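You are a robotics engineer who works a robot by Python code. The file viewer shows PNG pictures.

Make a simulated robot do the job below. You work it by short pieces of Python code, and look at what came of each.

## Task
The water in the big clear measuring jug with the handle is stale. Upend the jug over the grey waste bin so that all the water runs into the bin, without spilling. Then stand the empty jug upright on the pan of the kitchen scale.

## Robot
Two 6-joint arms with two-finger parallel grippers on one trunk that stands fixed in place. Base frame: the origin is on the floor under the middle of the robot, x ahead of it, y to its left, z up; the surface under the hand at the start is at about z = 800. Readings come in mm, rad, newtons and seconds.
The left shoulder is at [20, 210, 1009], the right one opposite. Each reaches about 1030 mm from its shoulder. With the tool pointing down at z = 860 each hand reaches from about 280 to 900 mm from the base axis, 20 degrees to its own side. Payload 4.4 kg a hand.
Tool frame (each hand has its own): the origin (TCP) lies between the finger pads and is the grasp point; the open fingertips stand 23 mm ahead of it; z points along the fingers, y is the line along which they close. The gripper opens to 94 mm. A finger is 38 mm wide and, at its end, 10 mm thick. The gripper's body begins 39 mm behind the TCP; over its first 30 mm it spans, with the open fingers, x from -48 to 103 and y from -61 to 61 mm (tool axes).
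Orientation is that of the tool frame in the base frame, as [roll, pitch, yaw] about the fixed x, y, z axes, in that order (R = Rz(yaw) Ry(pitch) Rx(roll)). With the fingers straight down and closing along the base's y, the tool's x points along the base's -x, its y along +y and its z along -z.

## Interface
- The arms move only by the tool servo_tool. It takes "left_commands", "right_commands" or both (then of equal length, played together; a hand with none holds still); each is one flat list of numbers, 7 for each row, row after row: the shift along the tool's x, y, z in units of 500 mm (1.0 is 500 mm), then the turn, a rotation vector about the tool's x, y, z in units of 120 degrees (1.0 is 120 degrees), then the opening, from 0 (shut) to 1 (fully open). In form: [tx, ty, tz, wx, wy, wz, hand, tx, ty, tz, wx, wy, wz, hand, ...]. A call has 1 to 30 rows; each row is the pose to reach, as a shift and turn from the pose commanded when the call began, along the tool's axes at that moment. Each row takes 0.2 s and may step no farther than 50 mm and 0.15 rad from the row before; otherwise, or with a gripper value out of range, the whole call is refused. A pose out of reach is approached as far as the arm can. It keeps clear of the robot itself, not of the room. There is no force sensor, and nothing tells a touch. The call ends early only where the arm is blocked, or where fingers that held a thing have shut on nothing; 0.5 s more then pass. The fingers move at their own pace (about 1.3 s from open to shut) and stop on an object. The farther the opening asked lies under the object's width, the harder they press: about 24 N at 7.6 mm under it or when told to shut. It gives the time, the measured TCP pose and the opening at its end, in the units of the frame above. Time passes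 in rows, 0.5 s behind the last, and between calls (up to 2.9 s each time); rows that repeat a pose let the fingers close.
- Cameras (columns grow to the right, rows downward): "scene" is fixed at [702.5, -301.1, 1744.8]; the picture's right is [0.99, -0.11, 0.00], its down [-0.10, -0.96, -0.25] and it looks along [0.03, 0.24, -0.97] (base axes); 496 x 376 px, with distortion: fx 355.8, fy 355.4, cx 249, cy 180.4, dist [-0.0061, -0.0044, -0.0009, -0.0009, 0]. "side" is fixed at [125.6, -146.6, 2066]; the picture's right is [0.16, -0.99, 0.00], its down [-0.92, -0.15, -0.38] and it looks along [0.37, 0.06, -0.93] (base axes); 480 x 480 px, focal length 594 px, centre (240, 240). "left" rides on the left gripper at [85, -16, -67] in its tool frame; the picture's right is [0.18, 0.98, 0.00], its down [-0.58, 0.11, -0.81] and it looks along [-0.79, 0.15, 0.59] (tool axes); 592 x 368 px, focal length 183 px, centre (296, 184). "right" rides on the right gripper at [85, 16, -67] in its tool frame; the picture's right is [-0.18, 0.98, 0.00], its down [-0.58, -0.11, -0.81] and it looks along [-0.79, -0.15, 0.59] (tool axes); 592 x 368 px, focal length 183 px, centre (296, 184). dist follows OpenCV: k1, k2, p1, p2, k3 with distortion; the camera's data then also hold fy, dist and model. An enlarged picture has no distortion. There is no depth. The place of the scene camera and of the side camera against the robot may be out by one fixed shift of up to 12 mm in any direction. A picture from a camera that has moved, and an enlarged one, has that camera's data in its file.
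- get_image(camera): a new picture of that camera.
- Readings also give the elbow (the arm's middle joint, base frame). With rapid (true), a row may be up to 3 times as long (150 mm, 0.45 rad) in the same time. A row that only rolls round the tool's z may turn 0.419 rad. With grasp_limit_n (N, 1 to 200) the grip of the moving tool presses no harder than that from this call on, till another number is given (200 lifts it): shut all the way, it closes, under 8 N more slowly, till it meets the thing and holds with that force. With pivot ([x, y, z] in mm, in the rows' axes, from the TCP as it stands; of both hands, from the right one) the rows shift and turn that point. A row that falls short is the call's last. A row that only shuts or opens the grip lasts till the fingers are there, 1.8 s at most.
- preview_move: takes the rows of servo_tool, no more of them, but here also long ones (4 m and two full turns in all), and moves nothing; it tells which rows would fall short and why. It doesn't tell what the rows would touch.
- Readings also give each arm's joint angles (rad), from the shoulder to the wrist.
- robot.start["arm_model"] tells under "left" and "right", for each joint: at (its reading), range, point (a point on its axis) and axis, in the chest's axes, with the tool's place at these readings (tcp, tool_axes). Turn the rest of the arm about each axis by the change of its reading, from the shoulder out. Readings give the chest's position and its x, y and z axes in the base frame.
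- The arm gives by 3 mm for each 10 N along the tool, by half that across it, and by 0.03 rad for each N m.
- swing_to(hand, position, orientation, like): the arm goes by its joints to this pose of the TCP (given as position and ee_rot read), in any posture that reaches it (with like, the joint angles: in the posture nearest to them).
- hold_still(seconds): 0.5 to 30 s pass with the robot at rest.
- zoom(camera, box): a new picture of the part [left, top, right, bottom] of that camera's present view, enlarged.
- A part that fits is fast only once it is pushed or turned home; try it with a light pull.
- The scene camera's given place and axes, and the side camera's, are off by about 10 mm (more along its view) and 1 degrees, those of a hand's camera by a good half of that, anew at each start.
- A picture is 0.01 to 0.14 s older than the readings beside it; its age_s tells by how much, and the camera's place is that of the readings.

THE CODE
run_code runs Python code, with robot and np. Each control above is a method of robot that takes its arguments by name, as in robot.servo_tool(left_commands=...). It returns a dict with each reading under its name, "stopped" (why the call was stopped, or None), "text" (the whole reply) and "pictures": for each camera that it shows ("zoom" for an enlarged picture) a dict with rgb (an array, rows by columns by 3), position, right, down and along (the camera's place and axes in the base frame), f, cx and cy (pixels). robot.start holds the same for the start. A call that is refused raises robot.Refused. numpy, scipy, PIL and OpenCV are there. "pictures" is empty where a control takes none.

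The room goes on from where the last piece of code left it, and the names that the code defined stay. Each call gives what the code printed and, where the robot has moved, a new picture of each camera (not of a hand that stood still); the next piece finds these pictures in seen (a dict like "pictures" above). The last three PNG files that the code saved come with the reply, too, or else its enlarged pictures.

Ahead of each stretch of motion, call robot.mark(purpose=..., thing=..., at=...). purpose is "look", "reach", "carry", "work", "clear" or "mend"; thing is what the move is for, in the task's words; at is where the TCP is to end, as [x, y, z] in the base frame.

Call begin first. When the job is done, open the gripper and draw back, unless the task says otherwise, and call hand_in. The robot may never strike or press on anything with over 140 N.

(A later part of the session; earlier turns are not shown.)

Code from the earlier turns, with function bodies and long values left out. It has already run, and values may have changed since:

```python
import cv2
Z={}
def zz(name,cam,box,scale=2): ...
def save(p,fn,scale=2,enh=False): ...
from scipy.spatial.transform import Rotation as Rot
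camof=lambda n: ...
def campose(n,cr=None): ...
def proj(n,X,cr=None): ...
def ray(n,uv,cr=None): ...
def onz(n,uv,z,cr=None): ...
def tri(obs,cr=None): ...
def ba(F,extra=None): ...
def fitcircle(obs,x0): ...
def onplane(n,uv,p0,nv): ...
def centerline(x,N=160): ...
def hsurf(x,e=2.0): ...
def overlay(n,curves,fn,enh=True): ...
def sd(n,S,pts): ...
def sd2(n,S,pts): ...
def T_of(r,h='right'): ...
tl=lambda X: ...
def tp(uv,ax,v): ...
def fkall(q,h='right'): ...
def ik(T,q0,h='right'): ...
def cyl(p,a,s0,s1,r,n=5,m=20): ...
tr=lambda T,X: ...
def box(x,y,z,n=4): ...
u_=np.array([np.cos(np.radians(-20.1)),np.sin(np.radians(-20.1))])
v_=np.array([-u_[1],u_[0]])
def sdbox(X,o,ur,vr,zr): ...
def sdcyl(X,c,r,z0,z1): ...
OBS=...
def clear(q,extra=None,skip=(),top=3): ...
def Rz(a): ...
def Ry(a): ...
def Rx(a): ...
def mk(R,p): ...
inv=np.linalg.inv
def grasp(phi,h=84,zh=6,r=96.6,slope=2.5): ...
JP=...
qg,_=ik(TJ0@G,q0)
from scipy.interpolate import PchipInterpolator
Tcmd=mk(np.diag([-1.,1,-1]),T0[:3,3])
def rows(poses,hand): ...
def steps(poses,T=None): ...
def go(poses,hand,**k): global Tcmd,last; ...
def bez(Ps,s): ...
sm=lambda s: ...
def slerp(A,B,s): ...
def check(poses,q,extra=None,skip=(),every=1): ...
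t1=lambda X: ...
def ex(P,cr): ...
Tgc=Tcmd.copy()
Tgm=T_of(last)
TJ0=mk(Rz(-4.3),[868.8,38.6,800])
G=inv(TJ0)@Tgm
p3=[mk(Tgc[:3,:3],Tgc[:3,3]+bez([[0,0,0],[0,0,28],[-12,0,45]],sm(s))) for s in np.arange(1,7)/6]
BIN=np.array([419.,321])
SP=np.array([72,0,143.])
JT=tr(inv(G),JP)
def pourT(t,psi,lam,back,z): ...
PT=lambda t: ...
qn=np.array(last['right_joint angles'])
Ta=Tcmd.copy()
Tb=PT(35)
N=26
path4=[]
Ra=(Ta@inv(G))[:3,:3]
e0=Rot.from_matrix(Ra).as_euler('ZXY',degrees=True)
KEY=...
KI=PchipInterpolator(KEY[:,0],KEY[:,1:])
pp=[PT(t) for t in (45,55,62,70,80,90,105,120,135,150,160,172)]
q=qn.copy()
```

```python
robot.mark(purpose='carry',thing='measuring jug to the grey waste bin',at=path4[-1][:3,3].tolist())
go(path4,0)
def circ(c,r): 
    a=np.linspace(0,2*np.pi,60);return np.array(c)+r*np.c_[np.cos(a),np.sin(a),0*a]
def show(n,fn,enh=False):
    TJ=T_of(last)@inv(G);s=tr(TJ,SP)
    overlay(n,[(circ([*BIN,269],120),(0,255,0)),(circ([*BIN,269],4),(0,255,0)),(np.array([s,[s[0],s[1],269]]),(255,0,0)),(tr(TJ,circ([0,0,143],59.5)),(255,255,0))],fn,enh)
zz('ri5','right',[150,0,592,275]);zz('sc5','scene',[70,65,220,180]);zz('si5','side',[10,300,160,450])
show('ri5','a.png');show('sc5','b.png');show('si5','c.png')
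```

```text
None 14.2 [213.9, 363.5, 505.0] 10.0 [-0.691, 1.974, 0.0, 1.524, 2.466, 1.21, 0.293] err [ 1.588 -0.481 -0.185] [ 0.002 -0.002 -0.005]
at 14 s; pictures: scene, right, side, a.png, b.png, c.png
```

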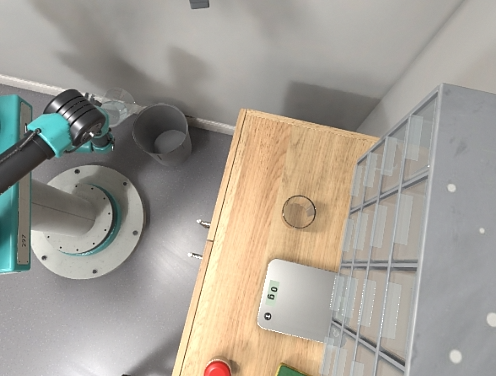

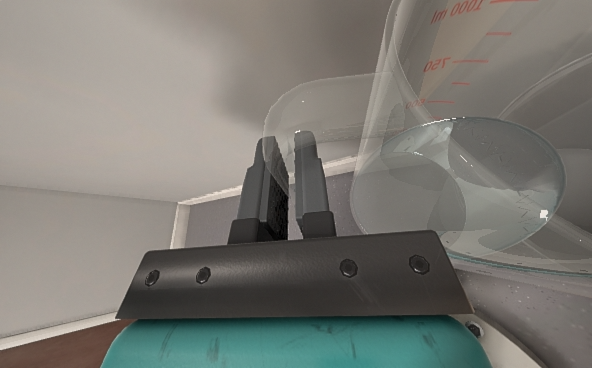

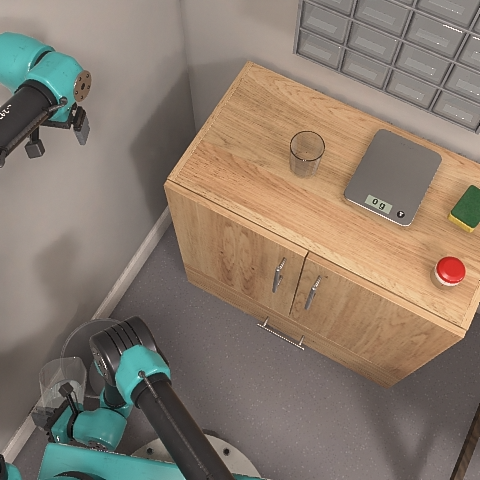

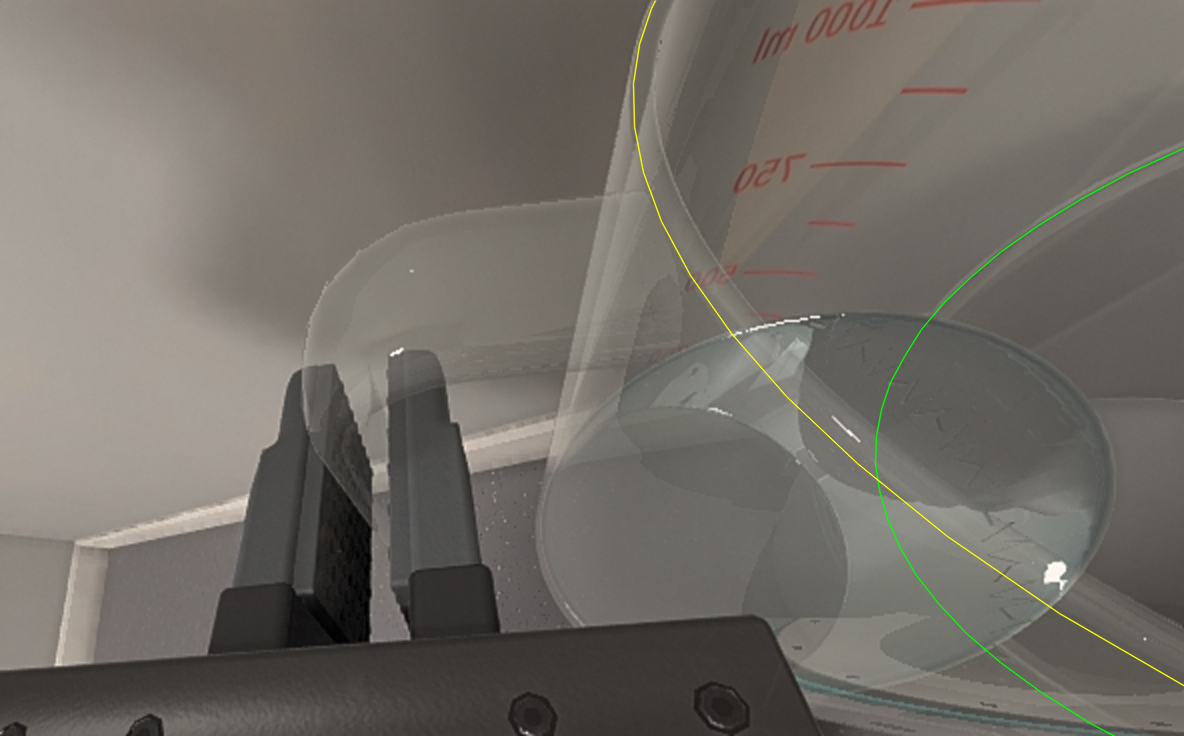

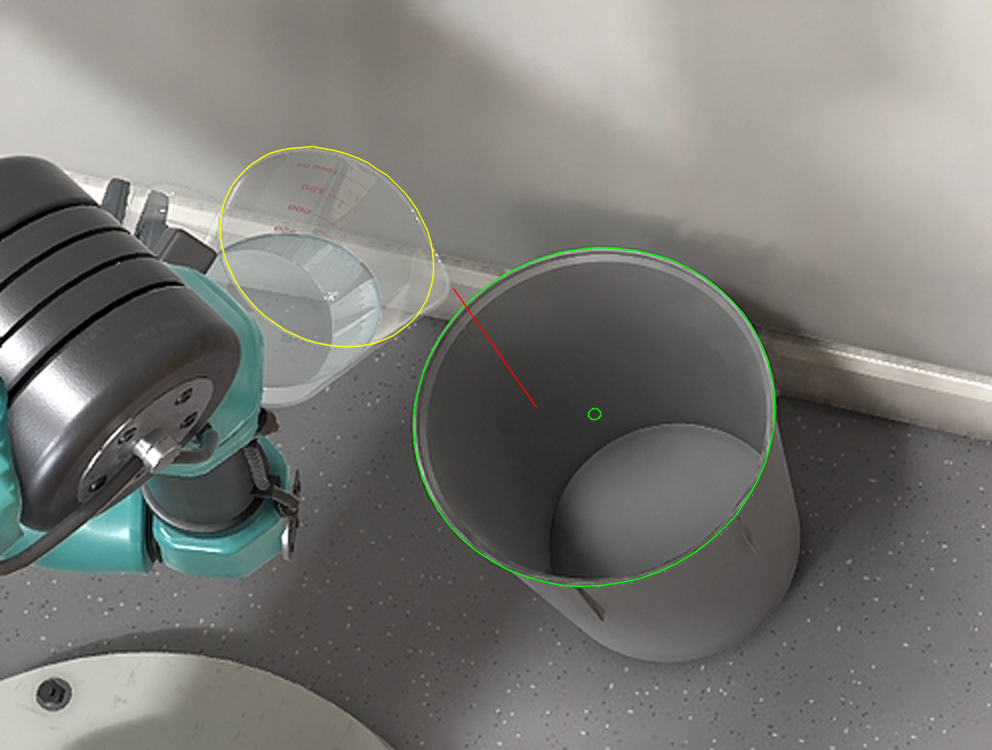

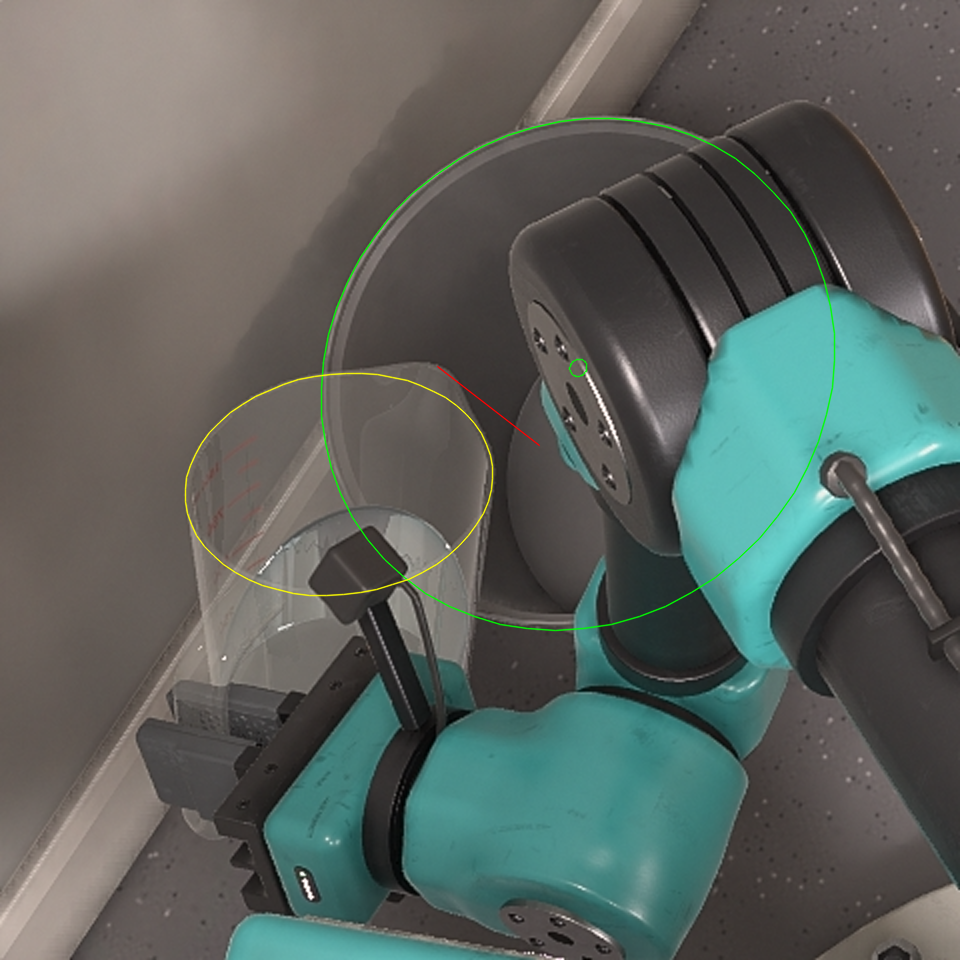

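```python
ta=np.r_[36.5,40,45,50,54,57,np.linspace(59,88,24)]
tb=np.r_[90,93,97,102,108,115,122,129,136,143,150,157,163,168,171,172,172,172,172,172]
pa=[PT(t) for t in ta];pb=[PT(t) for t in tb]
print(steps(pa+pb).max(0));assert (steps(pa+pb).max(0)<[49,.149]).all()
robot.mark(purpose='work',thing='upend the measuring jug over the grey waste bin',at=pb[-1][:3,3].tolist())
r1=go(pa,0)
assert r1['stopped'] is None and np.linalg.norm(np.array(r1['right_position'])-pa[-1][:3,3])<8
go(pb,0)
print(list(r1['pictures']))
if 'right' in r1['pictures']: save(r1['pictures']['right'],'a.png')
zz('sc6','scene',[100,75,230,175]);zz('si6','side',[30,270,180,420])
save(Z['sc6'],'b.png');save(Z['si6'],'c.png')
```

```text
[22.473  0.13 ]
None 20.6 [336.9, 374.2, 486.6] 9.6 [-0.513, 1.986, 0.0, 1.176, 2.098, 1.019, 1.529] err [ 0.659 -2.126  0.783] [-0.001 -0.004  0.001]
None 24.7 [511.8, 269.3, 519.8] 9.5 [-0.201, 1.981, 0.0, 1.08, 2.251, 1.363, 2.859] err [ 0.712 -0.812 -1.187] [-0.     0.003 -0.001]
[]
at 25 s; pictures: scene, right, side, b.png, c.png
```

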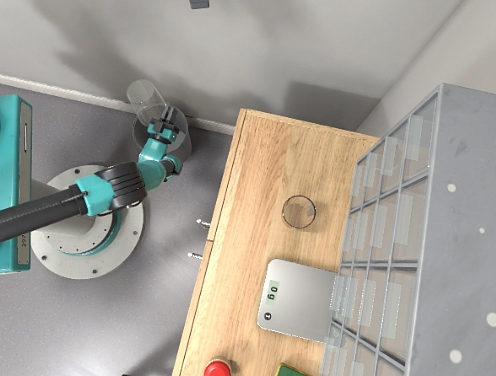

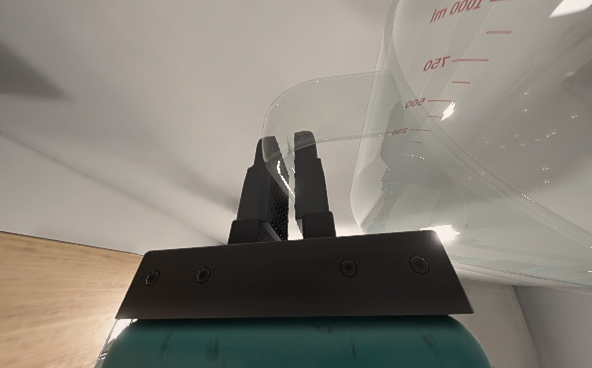

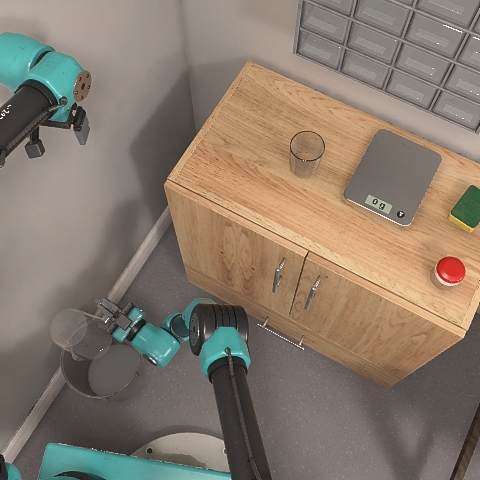

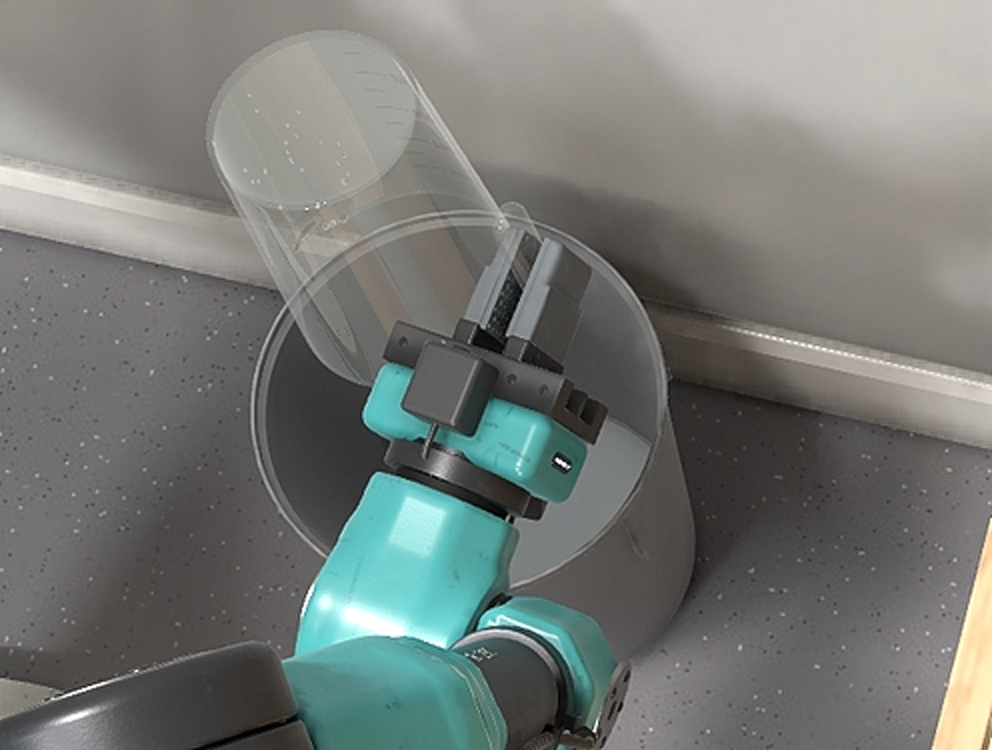

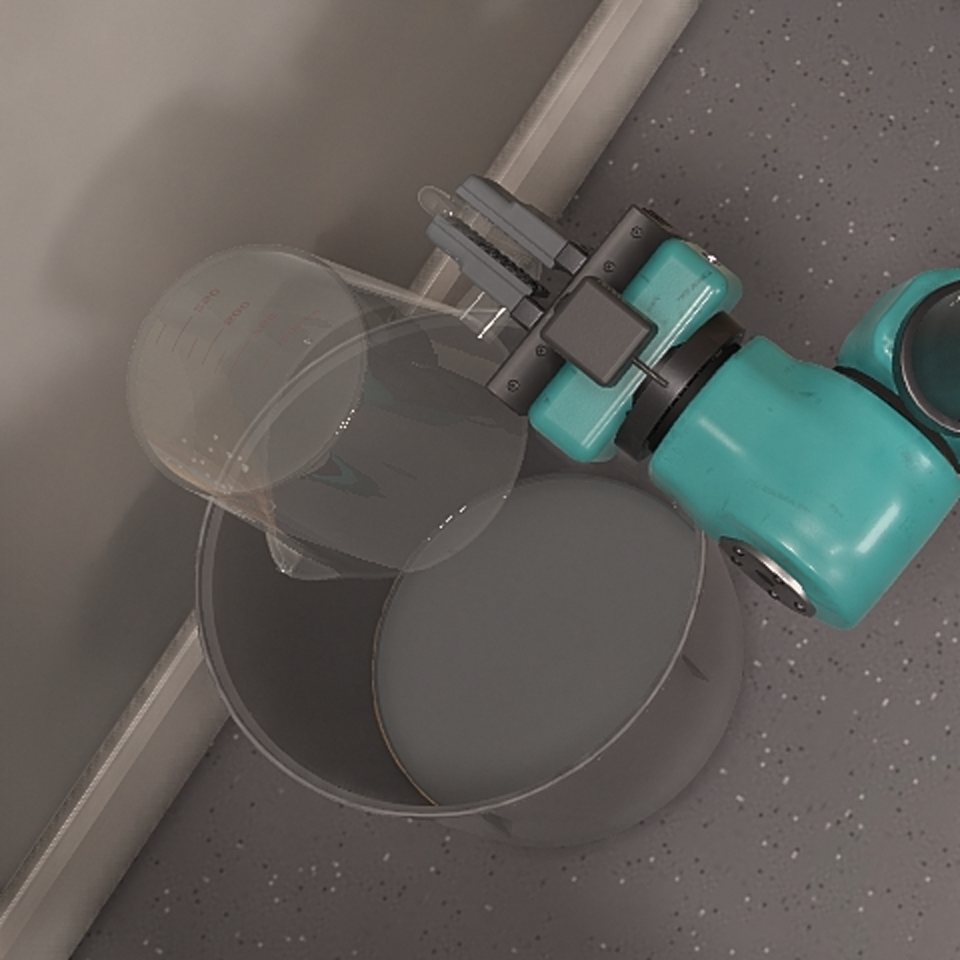

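```python
zz('si7','side',[325,120,465,260]);zz('sc7','scene',[195,240,365,370])
def rect(n,c,half,z,res=.7):
    a=np.arange(-half[0],half[0],res);b=np.arange(-half[1],half[1],res)
    A,B=np.meshgrid(a,b);XY=np.array(c)+A[...,None]*u_+B[...,None]*v_
    uv=proj(n,np.dstack([XY,np.full(A.shape,z)]))/2-.5
    g=cv2.cvtColor(np.ascontiguousarray(Z[n]['rgb']).astype(np.uint8),cv2.COLOR_RGB2GRAY).astype(np.float32)
    r=cv2.remap(g,uv[...,0].astype(np.float32),uv[...,1].astype(np.float32),cv2.INTER_LINEAR)
    return cv2.GaussianBlur(r,None,1)-cv2.GaussianBlur(r,None,6)
def sweep(c,half,zs,a='si7',b='sc7'):
    v=[np.corrcoef(rect(a,c,half,z).ravel(),rect(b,c,half,z).ravel())[0,1] for z in zs];return zs[np.argmax(v)],max(v)
zs=np.arange(785,835,.5)
print('display',sweep([777,-370],(16,40),zs))
for c in ([690,-345],[780,-255],[730,-490]):print('top',sweep(c,(28,20),zs))
cs=np.array([onz('ri_scale',u,818) for u in [(204,112),(867,195),(757,687),(283,645)]]);print(cs,cs.mean(0))
SC=cs.mean(0)[:2]
PL=SC+6*u_
overlay('si7',[(circ([*PL,818],50),(0,255,0)),(cs[[0,1,2,3,0]],(255,0,0))],'a.png',False)
gl=fitcircle(dict(sc_all=[(453,337),(497,295),(538,338),(497,379)],si_all=[(407,335),(455,293),(498,310)],ri_full=[(662,340),(700,314),(690,360),(725,349)]),[850,-200,900,35]);print(gl)
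print('jar',tri(dict(si_all=(876,697),ri_full=(282,168),sc_all=(291,738))))
print('shelf',[onz('si_all',u,1079) for u in [(418,68),(955,300)]])
```

```text
display (np.float64(817.0), np.float64(0.7556829869524233))
top (np.float64(799.0), np.float64(0.9774182637859262))
top (np.float64(834.5), np.float64(0.2603504936583526))
top (np.float64(798.5), np.float64(0.9895289712918489))
[[ 726.278 -439.796  818.   ]
 [ 780.881 -283.538  818.   ]
 [ 986.578 -357.175  818.   ]
 [ 929.386 -516.604  818.   ]] [ 855.781 -399.278  818.   ]
(array([ 860.177, -188.311,  889.965,   40.541]), np.float64(0.9310835556720392))
jar (array([ 625.332, -524.832,  852.752]), [3.2, 2.7, 3.2])
shelf [array([ 954.693, -129.1  , 1079.   ]), array([ 821.989, -500.994, 1079.   ])]
at 25 s; pictures: a.png
```

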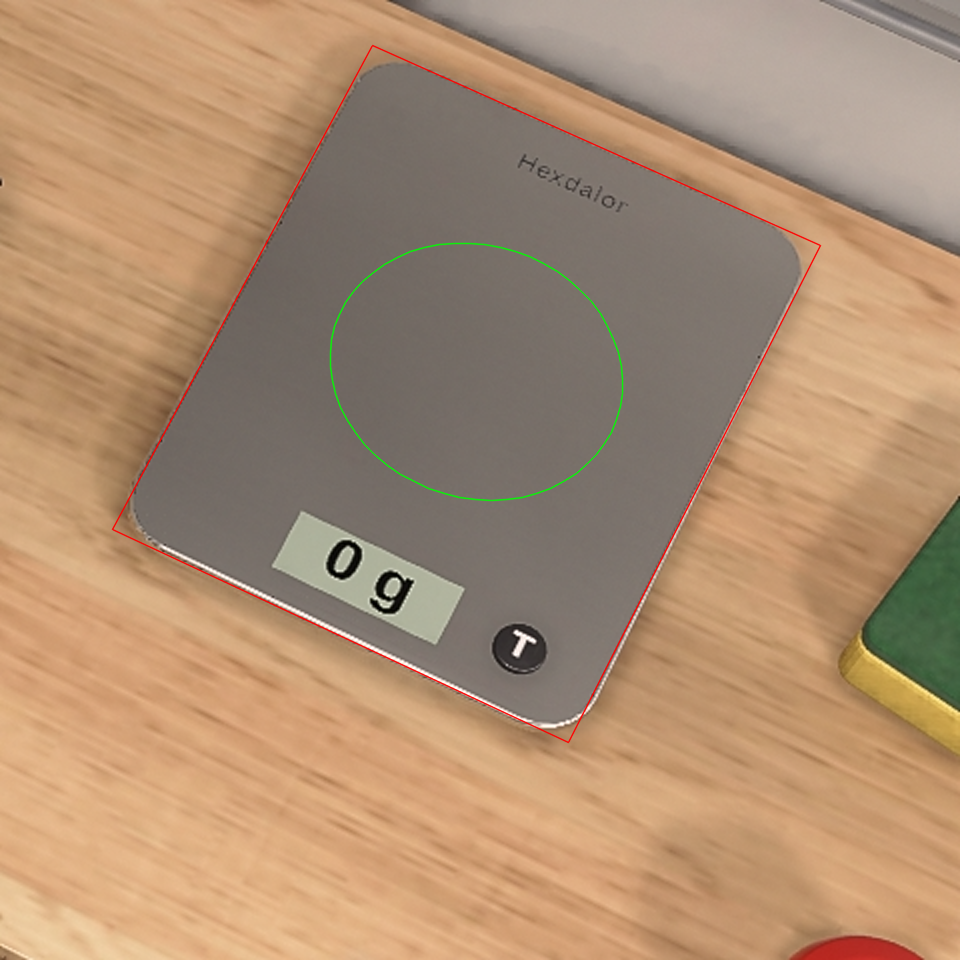

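```python
OBS['scale']=lambda X:sdbox(X,np.array([781,-283.5]),(0,219),(-168,0),(801,818.5))
OBS['glass']=lambda X:sdcyl(X,np.array([860,-188.3]),42,801,892)
OBS['jar']=lambda X:sdcyl(X,np.array([625,-525]),40,801,860)
Tpl=mk(Rz(-42),[*PL,818.5])@G;print(Tpl[:3,3])
Tab=mk(Tpl[:3,:3],Tpl[:3,3]+[0,0,14])
K2=np.array([[0,-20,0,640,95,985],[25,-20,0,520,235,870],[50,-20,2,435,305,730],[80,-22,4,400,328,600],[125,-26,6,385,340,490],[172,-31,6,*tr(Tcmd@inv(G),SP)]],float)
K2I=PchipInterpolator(K2[:,0],K2[:,1:])
def RT(t):
    k=K2I(t);R=Rz(k[0])@Rx(-k[1])@Ry(t);return mk(R,k[2:]-R@SP)@G
dense=[RT(t) for t in np.linspace(172,0,300)]
Tm=dense[-1];tan=Tm[:3,3]-dense[-5][:3,3];tan/=np.linalg.norm(tan);print(Tm[:3,3],tan)
dense+=[mk(slerp(Tm[:3,:3],Tab[:3,:3],sm(s)),bez([Tm[:3,3],Tm[:3,3]+tan*50,[590,-150,960],[640,-330,955],Tab[:3,3]+[-15,5,45],Tab[:3,3]],s)) for s in np.linspace(0,1,300)[1:]]
def retime(dense,vmax=43,wmax=.135,ramp=3):
    s=steps(dense[1:],dense[0]);c=np.r_[0,np.cumsum(((s[:,0]/vmax)**4+(s[:,1]/wmax)**4)**.25)]
    n=int(np.ceil(c[-1]+ramp));i=np.arange(n)
    v=np.minimum(1,np.minimum(i+.5,n-i-.5)/ramp);u=np.cumsum(v)/v.sum()*c[-1];out=[]
    for x in np.interp(u,c,np.arange(len(c))):
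        j=min(int(x),len(c)-2);f=x-j;a,b=dense[j],dense[j+1]
        out.append(mk(slerp(a[:3,:3],b[:3,:3],f),a[:3,3]*(1-f)+b[:3,3]*f))
    return out
p5=retime(dense[:300]);p6=retime(dense[299:],vmax=38,ramp=4)
print(len(p5),len(p6),steps(p5+p6).max(0))
out=[mk(Tpl[:3,:3],bez([Tpl[:3,3],Tpl[:3,3]-70*Tpl[:3,2],Tpl[:3,3]-90*Tpl[:3,2],Tpl[:3,3]-150*Tpl[:3,2]+[-25,20,30]],sm(s))) for s in np.arange(1,11)/10]
check(p5+p6+[Tpl],np.array(last['right_joint angles']),JT)
check(out,qg)
print(robot.preview_move(right_commands=rows((p5+p6)[::2]+[Tpl,out[-1]],0))['text'])
```

```text
1.18   2.233  1.356  2.671] 0.0 [(66, 'jug', 'wall'), (115, 'fing', 'wall'), (124, 'el', 'pulls')]
3 [491. 293. 578.] [-0.284  1.854  0.     1.249  2.228  1.346  2.545] 0.0 [(63, 'jug', 'wall'), (111, 'fing', 'wall'), (134, 'fb', 'pulls')]
4 [479. 303. 601.] [-0.32   1.805  0.     1.316  2.228  1.334  2.418] 0.0 [(61, 'jug', 'wall'), (107, 'fing', 'wall'), (146, 'fb', 'pulls')]
5 [465. 313. 622.] [-0.358  1.758  0.     1.381  2.233  1.32   2.291] 0.0 [(59, 'jug', 'wall'), (103, 'fing', 'wall'), (164, 'fb', 'pulls')]
6 [450. 322. 642.] [-0.398  1.714  0.     1.443  2.242  1.304  2.163] 0.0 [(59, 'jug', 'wall'), (99, 'fing', 'wall'), (165, 'body', 'wall')]
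7 [434. 332. 660.] [-0.439  1.674  0.     1.502  2.257  1.286  2.034] 0.0 [(59, 'jug', 'wall'), (95, 'fing', 'wall'), (160, 'body', 'wall')]
8 [416. 340. 677.] [-0.48   1.637  0.     1.559  2.276  1.269  1.903] 0.0 [(61, 'jug', 'wall'), (93, 'fing', 'wall'), (156, 'body', 'wall')]
9 [397. 348. 694.] [-0.521  1.6    0.     1.617  2.301  1.255  1.77 ] 0.0 [(63, 'jug', 'wall'), (91, 'fing', 'wall'), (154, 'body', 'wall')]
10 [378. 355. 710.] [-0.563  1.564  0.     1.675  2.33   1.243  1.636] 0.0 [(66, 'jug', 'wall'), (91, 'fing', 'wall'), (153, 'body', 'wall')]
11 [359. 360. 726.] [-0.604  1.529  0.     1.731  2.362  1.233  1.5  ] 0.0 [(69, 'jug', 'wall'), (92, 'fing', 'wall'), (153, 'body', 'wall')]
12 [340. 364. 740.] [-0.643  1.495  0.     1.785  2.398  1.224  1.363] 0.0 [(70, 'jug', 'wall'), (95, 'fing', 'wall'), (154, 'cam', 'wall')]
13 [323. 366. 754.] [-0.68   1.463  0.     1.836  2.437  1.215  1.225] 0.0 [(72, 'jug', 'wall'), (98, 'fing', 'wall'), (155, 'cam', 'wall')]
14 [309. 367. 768.] [-0.713  1.428  0.     1.885  2.474  1.203  1.088] 0.0 [(74, 'jug', 'wall'), (102, 'fing', 'wall'), (152, 'w2', 'trunk')]
15 [299. 366. 785.] [-0.739  1.386  0.     1.934  2.506  1.189  0.954] 0.0 [(76, 'jug', 'wall'), (107, 'fing', 'wall'), (143, 'w2', 'trunk')]
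16 [293. 362. 803.] [-0.757  1.339  0.     1.981  2.536  1.172  0.82 ] 0.0 [(80, 'jug', 'wall'), (113, 'fing', 'wall'), (135, 'w2', 'trunk')]
17 [292. 356. 821.] [-0.766  1.292  0.     2.024  2.566  1.156  0.684] 0.0 [(84, 'jug', 'wall'), (119, 'fing', 'wall'), (129, 'w2', 'trunk')]
18 [300. 345. 840.] [-0.754  1.238  0.     2.065  2.581  1.136  0.551] 0.0 [(92, 'jug', 'wall'), (126, 'w2', 'trunk'), (127, 'fing', 'wall')]
19 [317. 327. 861.] [-0.718  1.177  0.     2.098  2.571  1.108  0.43 ] 0.0 [(102, 'jug', 'wall'), (129, 'w2', 'trunk'), (139, 'fing', 'wall')]
20 [339. 306. 879.] [-0.67   1.118  0.     2.121  2.545  1.072  0.321] 0.0 [(114, 'jug', 'wall'), (137, 'w2', 'trunk'), (151, 'fing', 'wall')]
21 [363. 282. 893.] [-0.615  1.065  0.     2.135  2.512  1.032  0.218] 0.0 [(128, 'jug', 'wall'), (148, 'w2', 'trunk'), (165, 'fing', 'wall')]
22 [388. 255. 903.] [-0.55   1.017  0.     2.142  2.464  0.994  0.131] 0.0 [(145, 'jug', 'wall'), (163, 'w2', 'trunk'), (166, 'jug', 'lhand')]
23 [414. 225. 912.] [-0.481  0.972  0.     2.139  2.403  0.956  0.063] 0.0 [(143, 'jug', 'lhand'), (160, 'cam', 'lhand'), (164, 'jug', 'wall')]
24 [441. 195. 919.] [-0.412  0.932  0.     2.126  2.331  0.921  0.015] 0.0 [(125, 'jug', 'lhand'), (154, 'cam', 'lhand'), (180, 'jug', 'cab')]
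25 [464. 169. 924.] [-0.356  0.901  0.     2.107  2.265  0.892 -0.009] 0.0 [(113, 'jug', 'lhand'), (147, 'jug', 'cab'), (153, 'cam', 'lhand')]
26 [477. 154. 926.] [-0.323  0.884  0.     2.092  2.222  0.877 -0.018] 0.0 [(108, 'jug', 'lhand'), (128, 'jug', 'cab'), (153, 'cam', 'lhand')]
27 [482. 148. 927.] [-0.313  0.879  0.     2.087  2.208  0.872 -0.02 ] 0.0 [(107, 'jug', 'lhand'), (122, 'jug', 'cab'), (154, 'cam', 'lhand')]
28 [485. 145. 928.] [-0.306  0.875  0.     2.083  2.196  0.868 -0.011] 0.0 [(107, 'jug', 'lhand'), (119, 'jug', 'cab'), (154, 'cam', 'lhand')]
29 [491. 133. 929.] [-0.284  0.863  0.     2.076  2.162  0.861  0.011] 0.0 [(109, 'jug', 'lhand'), (110, 'jug', 'cab'), (158, 'cam', 'lhand')]
30 [501. 113. 931.] [-0.247  0.843  0.     2.071  2.112  0.853  0.041] 0.0 [(96, 'jug', 'cab'), (114, 'jug', 'lhand'), (167, 'cam', 'lhand')]
31 [512.  84. 934.] [-0.195  0.814  0.     2.064  2.045  0.846  0.083] 0.0 [(80, 'jug', 'cab'), (127, 'jug', 'lhand'), (151, 'jug', 'pulls')]
32 [525.  51. 938.] [-0.137  0.783  0.     2.054  1.97   0.841  0.133] 0.0 [(66, 'jug', 'cab'), (124, 'jug', 'pulls'), (148, 'jug', 'lhand')]
33 [537.  17. 940.] [-0.08   0.755  0.     2.04   1.895  0.84   0.186] 0.0 [(57, 'jug', 'cab'), (103, 'jug', 'pulls'), (157, 'body', 'cab')]
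34 [550. -16. 943.] [-0.025  0.729  0.     2.019  1.822  0.841  0.243] 0.0 [(57, 'jug', 'cab'), (92, 'jug', 'pulls'), (144, 'body', 'cab')]
35 [562. -50. 945.] [0.027 0.707 0.    1.992 1.752 0.846 0.302] 0.0 [(59, 'jug', 'cab'), (90, 'jug', 'pulls'), (133, 'body', 'cab')]
36 [576. -83. 947.] [0.078 0.689 0.    1.959 1.684 0.853 0.362] 0.0 [(61, 'jug', 'cab'), (92, 'jug', 'pulls'), (116, 'jug', 'glass')]
37 [ 589. -116.  949.] [0.125 0.676 0.    1.92  1.622 0.863 0.423] 0.0 [(63, 'jug', 'cab'), (94, 'jug', 'glass'), (94, 'jug', 'pulls')]
38 [ 604. -149.  951.] [0.17  0.668 0.    1.873 1.564 0.875 0.485] 0.0 [(65, 'jug', 'cab'), (78, 'jug', 'glass'), (94, 'jug', 'scale')]
39 [ 620. -181.  952.] [0.211 0.666 0.    1.819 1.512 0.889 0.546] 0.0 [(66, 'jug', 'cab'), (68, 'jug', 'glass'), (68, 'jug', 'scale')]
40 [ 637. -212.  953.] [0.248 0.671 0.    1.756 1.466 0.902 0.607] 0.0 [(52, 'jug', 'scale'), (64, 'jug', 'glass'), (67, 'jug', 'cab')]
41 [ 656. -242.  953.] [0.281 0.684 0.    1.685 1.426 0.914 0.668] 0.0 [(50, 'jug', 'scale'), (67, 'jug', 'cab'), (67, 'jug', 'glass')]
42 [ 678. -271.  953.] [0.308 0.704 0.    1.604 1.391 0.923 0.731] 0.0 [(49, 'jug', 'scale'), (67, 'jug', 'cab'), (73, 'jug', 'shelf')]
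43 [ 703. -297.  951.] [0.328 0.735 0.    1.511 1.361 0.927 0.795] 0.0 [(48, 'jug', 'scale'), (65, 'jug', 'cab'), (68, 'jug', 'shelf')]
44 [ 731. -319.  948.] [0.34  0.777 0.    1.407 1.336 0.926 0.861] 0.0 [(44, 'jug', 'scale'), (62, 'jug', 'cab'), (71, 'jug', 'shelf')]
45 [ 758. -332.  941.] [0.344 0.827 0.    1.306 1.317 0.92  0.918] 0.0 [(37, 'jug', 'scale'), (55, 'jug', 'cab'), (66, 'w2', 'jar')]
46 [ 777. -338.  931.] [0.344 0.871 0.    1.233 1.306 0.915 0.951] 0.0 [(28, 'jug', 'scale'), (45, 'jug', 'cab'), (60, 'w1', 'shelf')]
47 [ 786. -340.  922.] [0.346 0.899 0.    1.196 1.303 0.915 0.96 ] 0.0 [(18, 'jug', 'scale'), (36, 'jug', 'cab'), (51, 'w2', 'jar')]
48 [ 788. -341.  918.] [0.348 0.909 0.    1.187 1.302 0.916 0.959] 0.0 [(14, 'jug', 'scale'), (31, 'jug', 'cab'), (48, 'w2', 'jar')]
49 [ 788. -341.  904.] [0.355 0.929 0.    1.182 1.312 0.917 0.938] 0.0 [(0, 'jug', 'scale'), (17, 'jug', 'cab'), (34, 'w2', 'jar')]
0 [ 784. -345.  905.] [0.361 0.921 0.    1.191 1.31  0.922 0.935] 0.0 [(34, 'w2', 'jar'), (52, 'body', 'scale'), (61, 'fing', 'scale')]
1 [ 775. -355.  909.] [0.377 0.901 0.    1.214 1.307 0.935 0.927] 0.0 [(34, 'w2', 'jar'), (55, 'w3', 'jar'), (56, 'body', 'scale')]
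2 [ 762. -368.  914.] [0.398 0.875 0.    1.243 1.301 0.951 0.918] 0.0 [(37, 'w2', 'jar'), (51, 'w3', 'jar'), (62, 'body', 'scale')]
3 [ 748. -382.  920.] [0.419 0.846 0.    1.273 1.295 0.968 0.91 ] 0.0 [(43, 'w2', 'jar'), (55, 'body', 'jar'), (55, 'w3', 'jar')]
4 [ 733. -394.  928.] [0.44  0.815 0.    1.307 1.289 0.984 0.901] 0.0 [(50, 'w2', 'jar'), (52, 'body', 'jar'), (55, 'w3', 'jar')]
5 [ 717. -404.  937.] [0.458 0.779 0.    1.346 1.284 0.999 0.893] 0.0 [(56, 'body', 'jar'), (59, 'w2', 'jar'), (62, 'w3', 'jar')]
6 [ 700. -413.  948.] [0.476 0.739 0.    1.389 1.279 1.012 0.885] 0.0 [(62, 'body', 'jar'), (70, 'w2', 'jar'), (73, 'w3', 'jar')]
7 [ 683. -420.  960.] [0.491 0.698 0.    1.431 1.274 1.024 0.878] 0.0 [(69, 'body', 'jar'), (82, 'w2', 'jar'), (84, 'w3', 'jar')]
8 [ 670. -425.  969.] [0.503 0.667 0.    1.463 1.27  1.034 0.874] 0.0 [(76, 'body', 'jar'), (93, 'w3', 'jar'), (94, 'w2', 'jar')]
9 [ 665. -427.  973.] [0.508 0.654 0.    1.475 1.268 1.038 0.873] 0.0 [(79, 'body', 'jar'), (97, 'w3', 'jar'), (99, 'w2', 'jar')]
every row is in reach
at 25 s; pictures: scene, side
```

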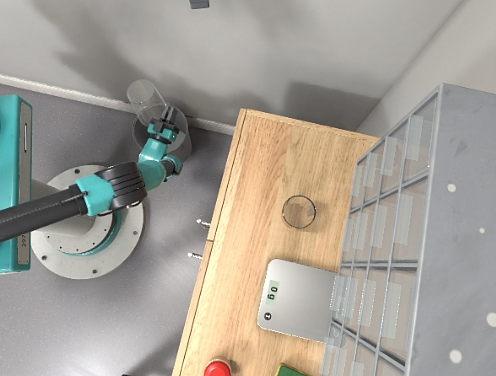

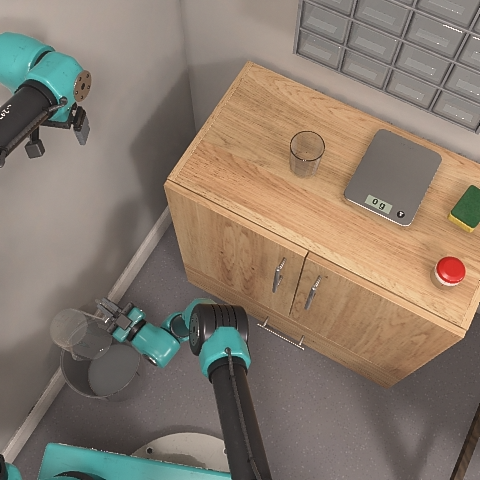

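```python
assert len(p5)<=30 and len(p6)<=30 and (steps(p5+p6).max(0)<[49,.149]).all()
robot.mark(purpose='carry',thing='empty jug to the pan of the kitchen scale',at=Tpl[:3,3].tolist())
r1=go(p5,0)
assert r1['stopped'] is None and np.linalg.norm(np.array(r1['right_position'])-p5[-1][:3,3])<8 and 8<r1['right_gripper_width']<12
go(p6,0)
save(zz('ri8','right',[200,0,592,250]),'a.png',2,True)
zz('sc8','scene',[215,240,365,355]);zz('si8','side',[325,100,480,255])
TJ=T_of(last)@inv(G);print(TJ)
for n,f in (('sc8','b.png'),('si8','c.png')): overlay(n,[(tr(TJ,circ([0,0,143],59.5)),(255,255,0)),(tr(TJ,circ([0,0,1],49)),(0,255,0))],f,False)
```

```text
None 30.8 [482.4, 149.4, 928.6] 9.5 [-0.316, 0.88, 0.0, 2.086, 2.213, 0.869, -0.017] err [1.738 0.226 0.714] [-0.003 -0.003  0.003]
None 35.4 [788.3, -340.4, 916.0] 9.5 [0.349, 0.908, 0.0, 1.194, 1.309, 0.913, 0.951] err [-1.459 -0.306  0.691] [-0.005 -0.     0.002]
[[   0.74     0.673    0.001  861.064]
 [  -0.673    0.74    -0.    -401.301]
 [  -0.001   -0.       1.     830.825]
 [   0.       0.       0.       1.   ]]
at 35 s; pictures: scene, right, side, a.png, b.png, c.png
```

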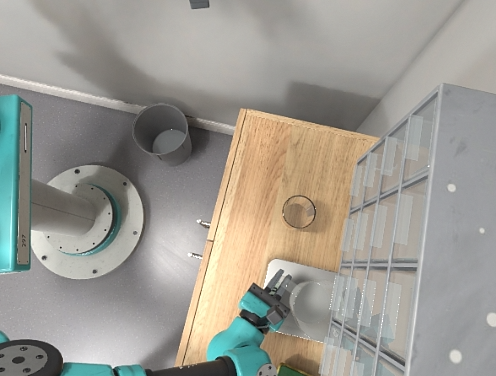

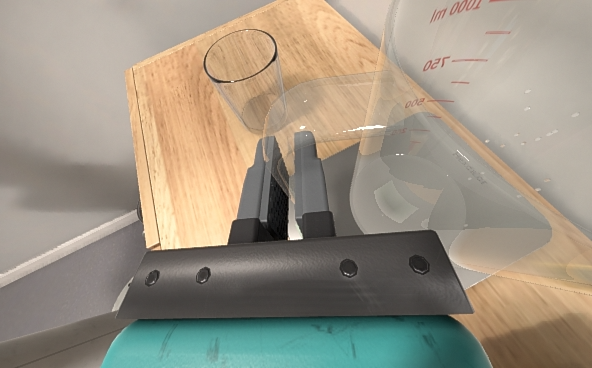

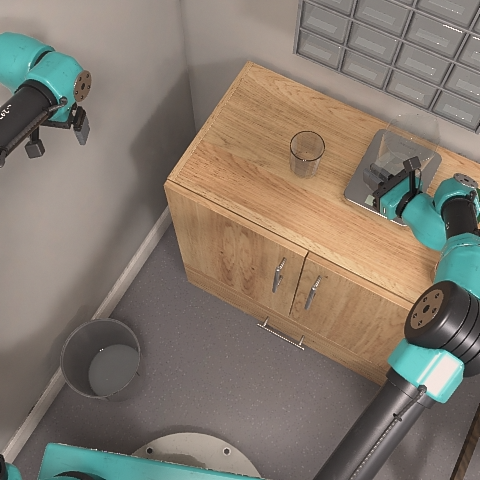

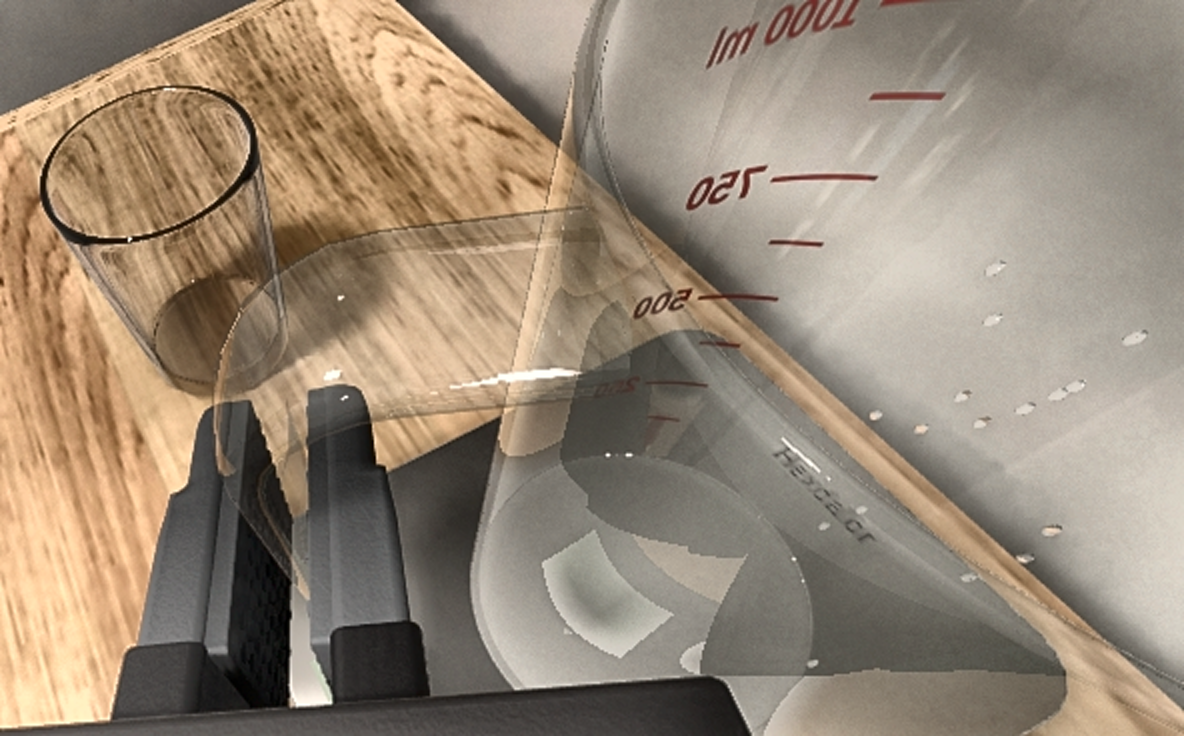

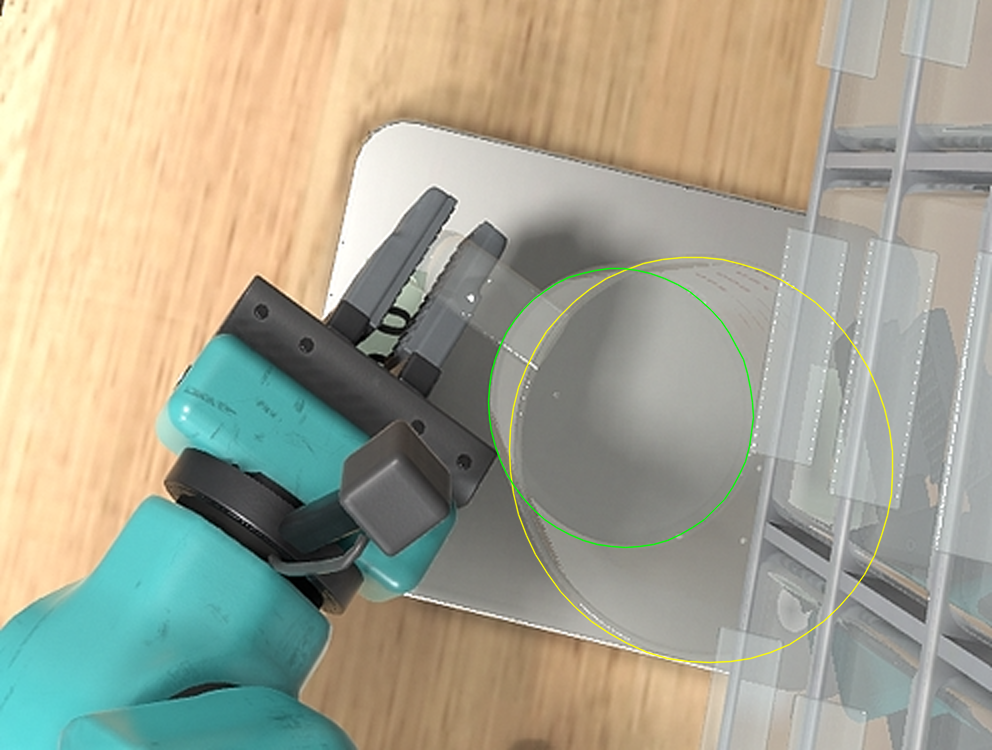

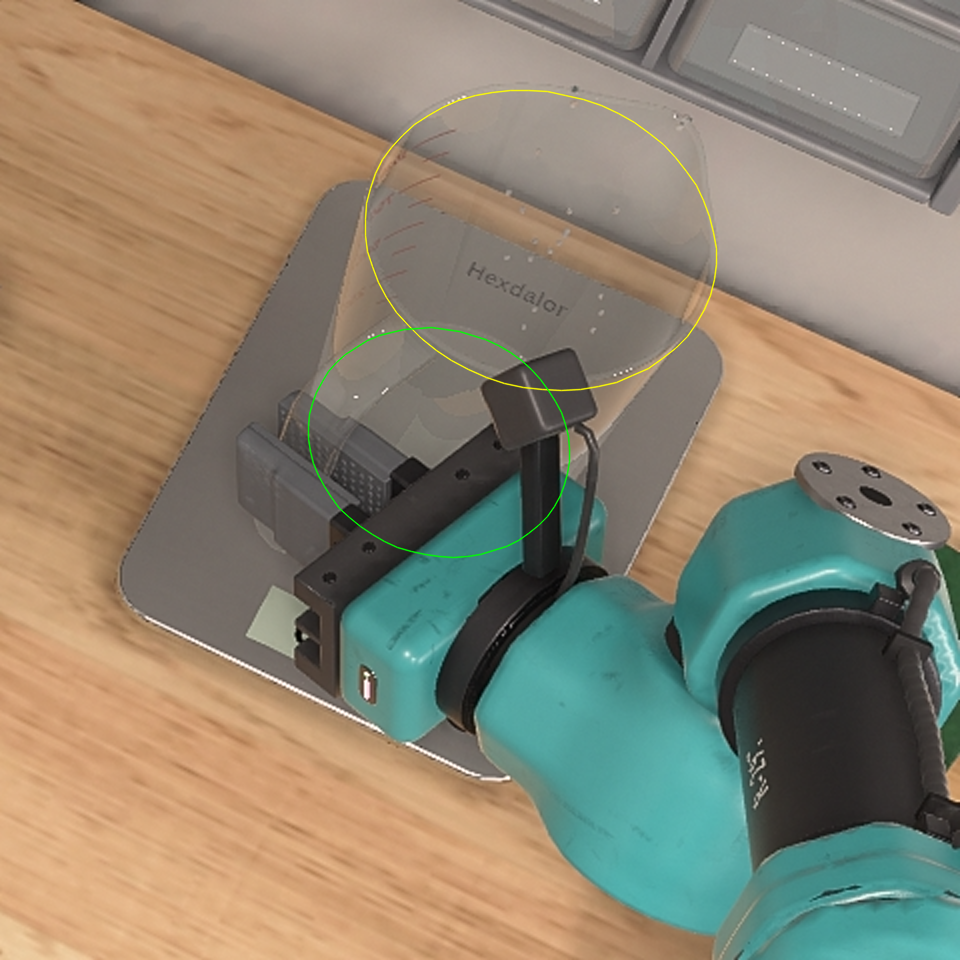

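```python
Ta=Tcmd.copy()
robot.mark(purpose='carry',thing='empty jug to the pan of the kitchen scale',at=Tpl[:3,3].tolist())
go([mk(Ta[:3,:3],Ta[:3,3]-[0,0,d]) for d in (3,7,10,12,13)],0)
save(zz('sc9','scene',[250,260,330,320]),'a.png');save(zz('si9','side',[345,160,425,240]),'b.png')
```

```text
None 36.6 [789.6, -340.2, 906.3] 9.5 [0.354, 0.925, 0.0, 1.185, 1.314, 0.915, 0.937] err [1.958 0.655 0.828] [-0.005  0.002  0.001]
at 37 s; pictures: scene, right, side, a.png, b.png
```

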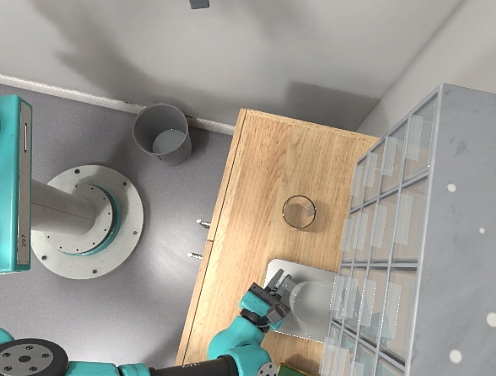

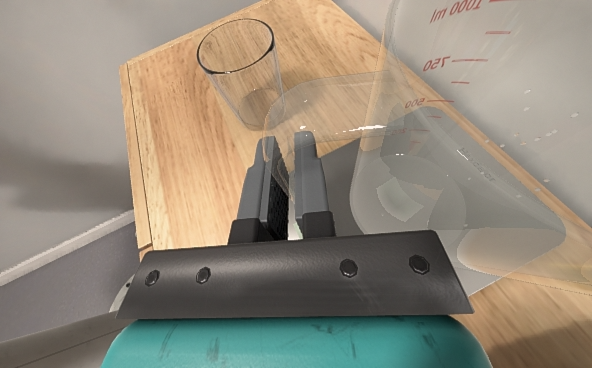

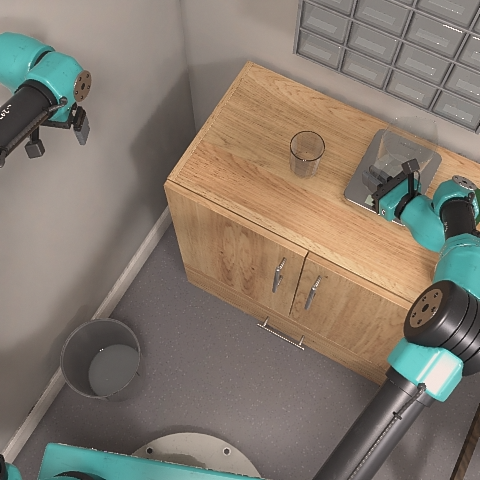

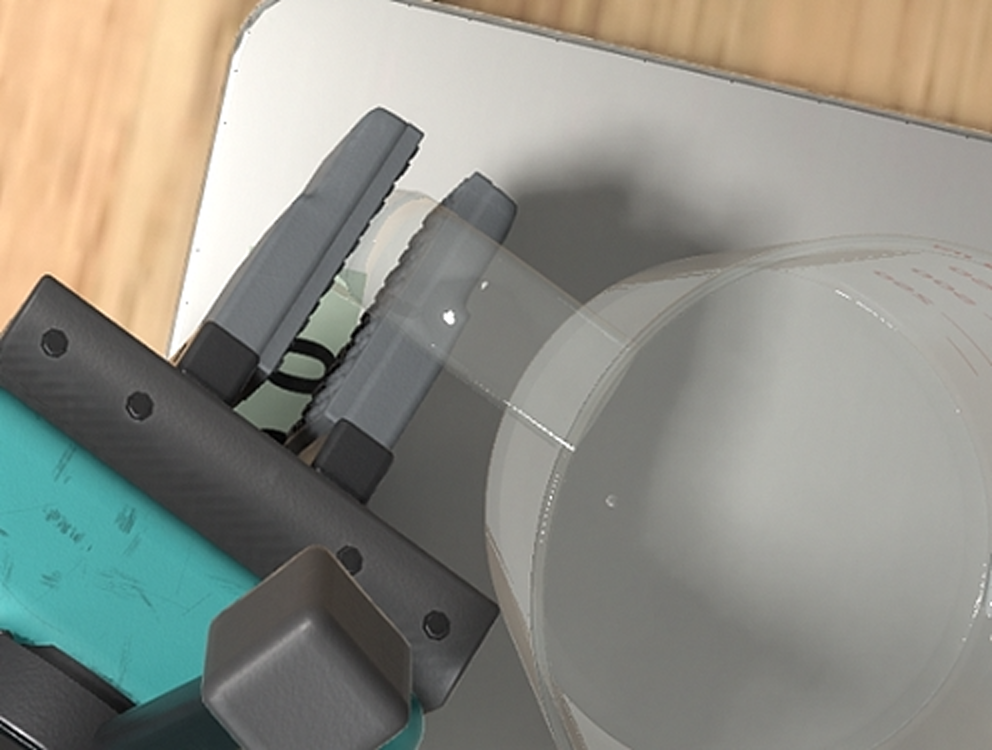

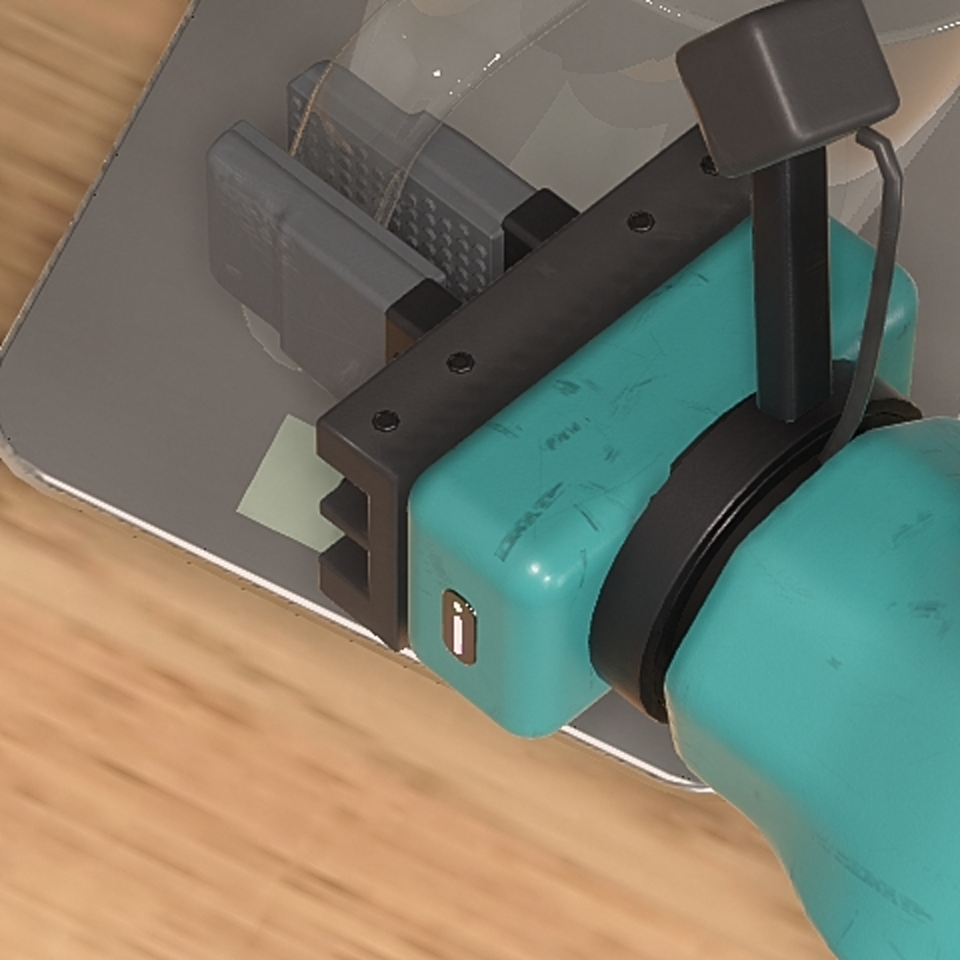

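```python
Ta=Tcmd.copy()
go([mk(Ta[:3,:3],Ta[:3,3]-[0,0,d]) for d in (2,3.5)],0)
save(zz('sc9','scene',[250,260,330,320]),'a.png');save(zz('si9','side',[345,160,425,240]),'b.png')
```

```text
None 37.1 [788.7, -341.0, 902.4] 9.5 [0.356, 0.93, 0.0, 1.185, 1.318, 0.915, 0.932] err [ 1.265  0.511 -0.225] [-0.005  0.002  0.001]
at 37 s; pictures: scene, right, side, a.png, b.png
```

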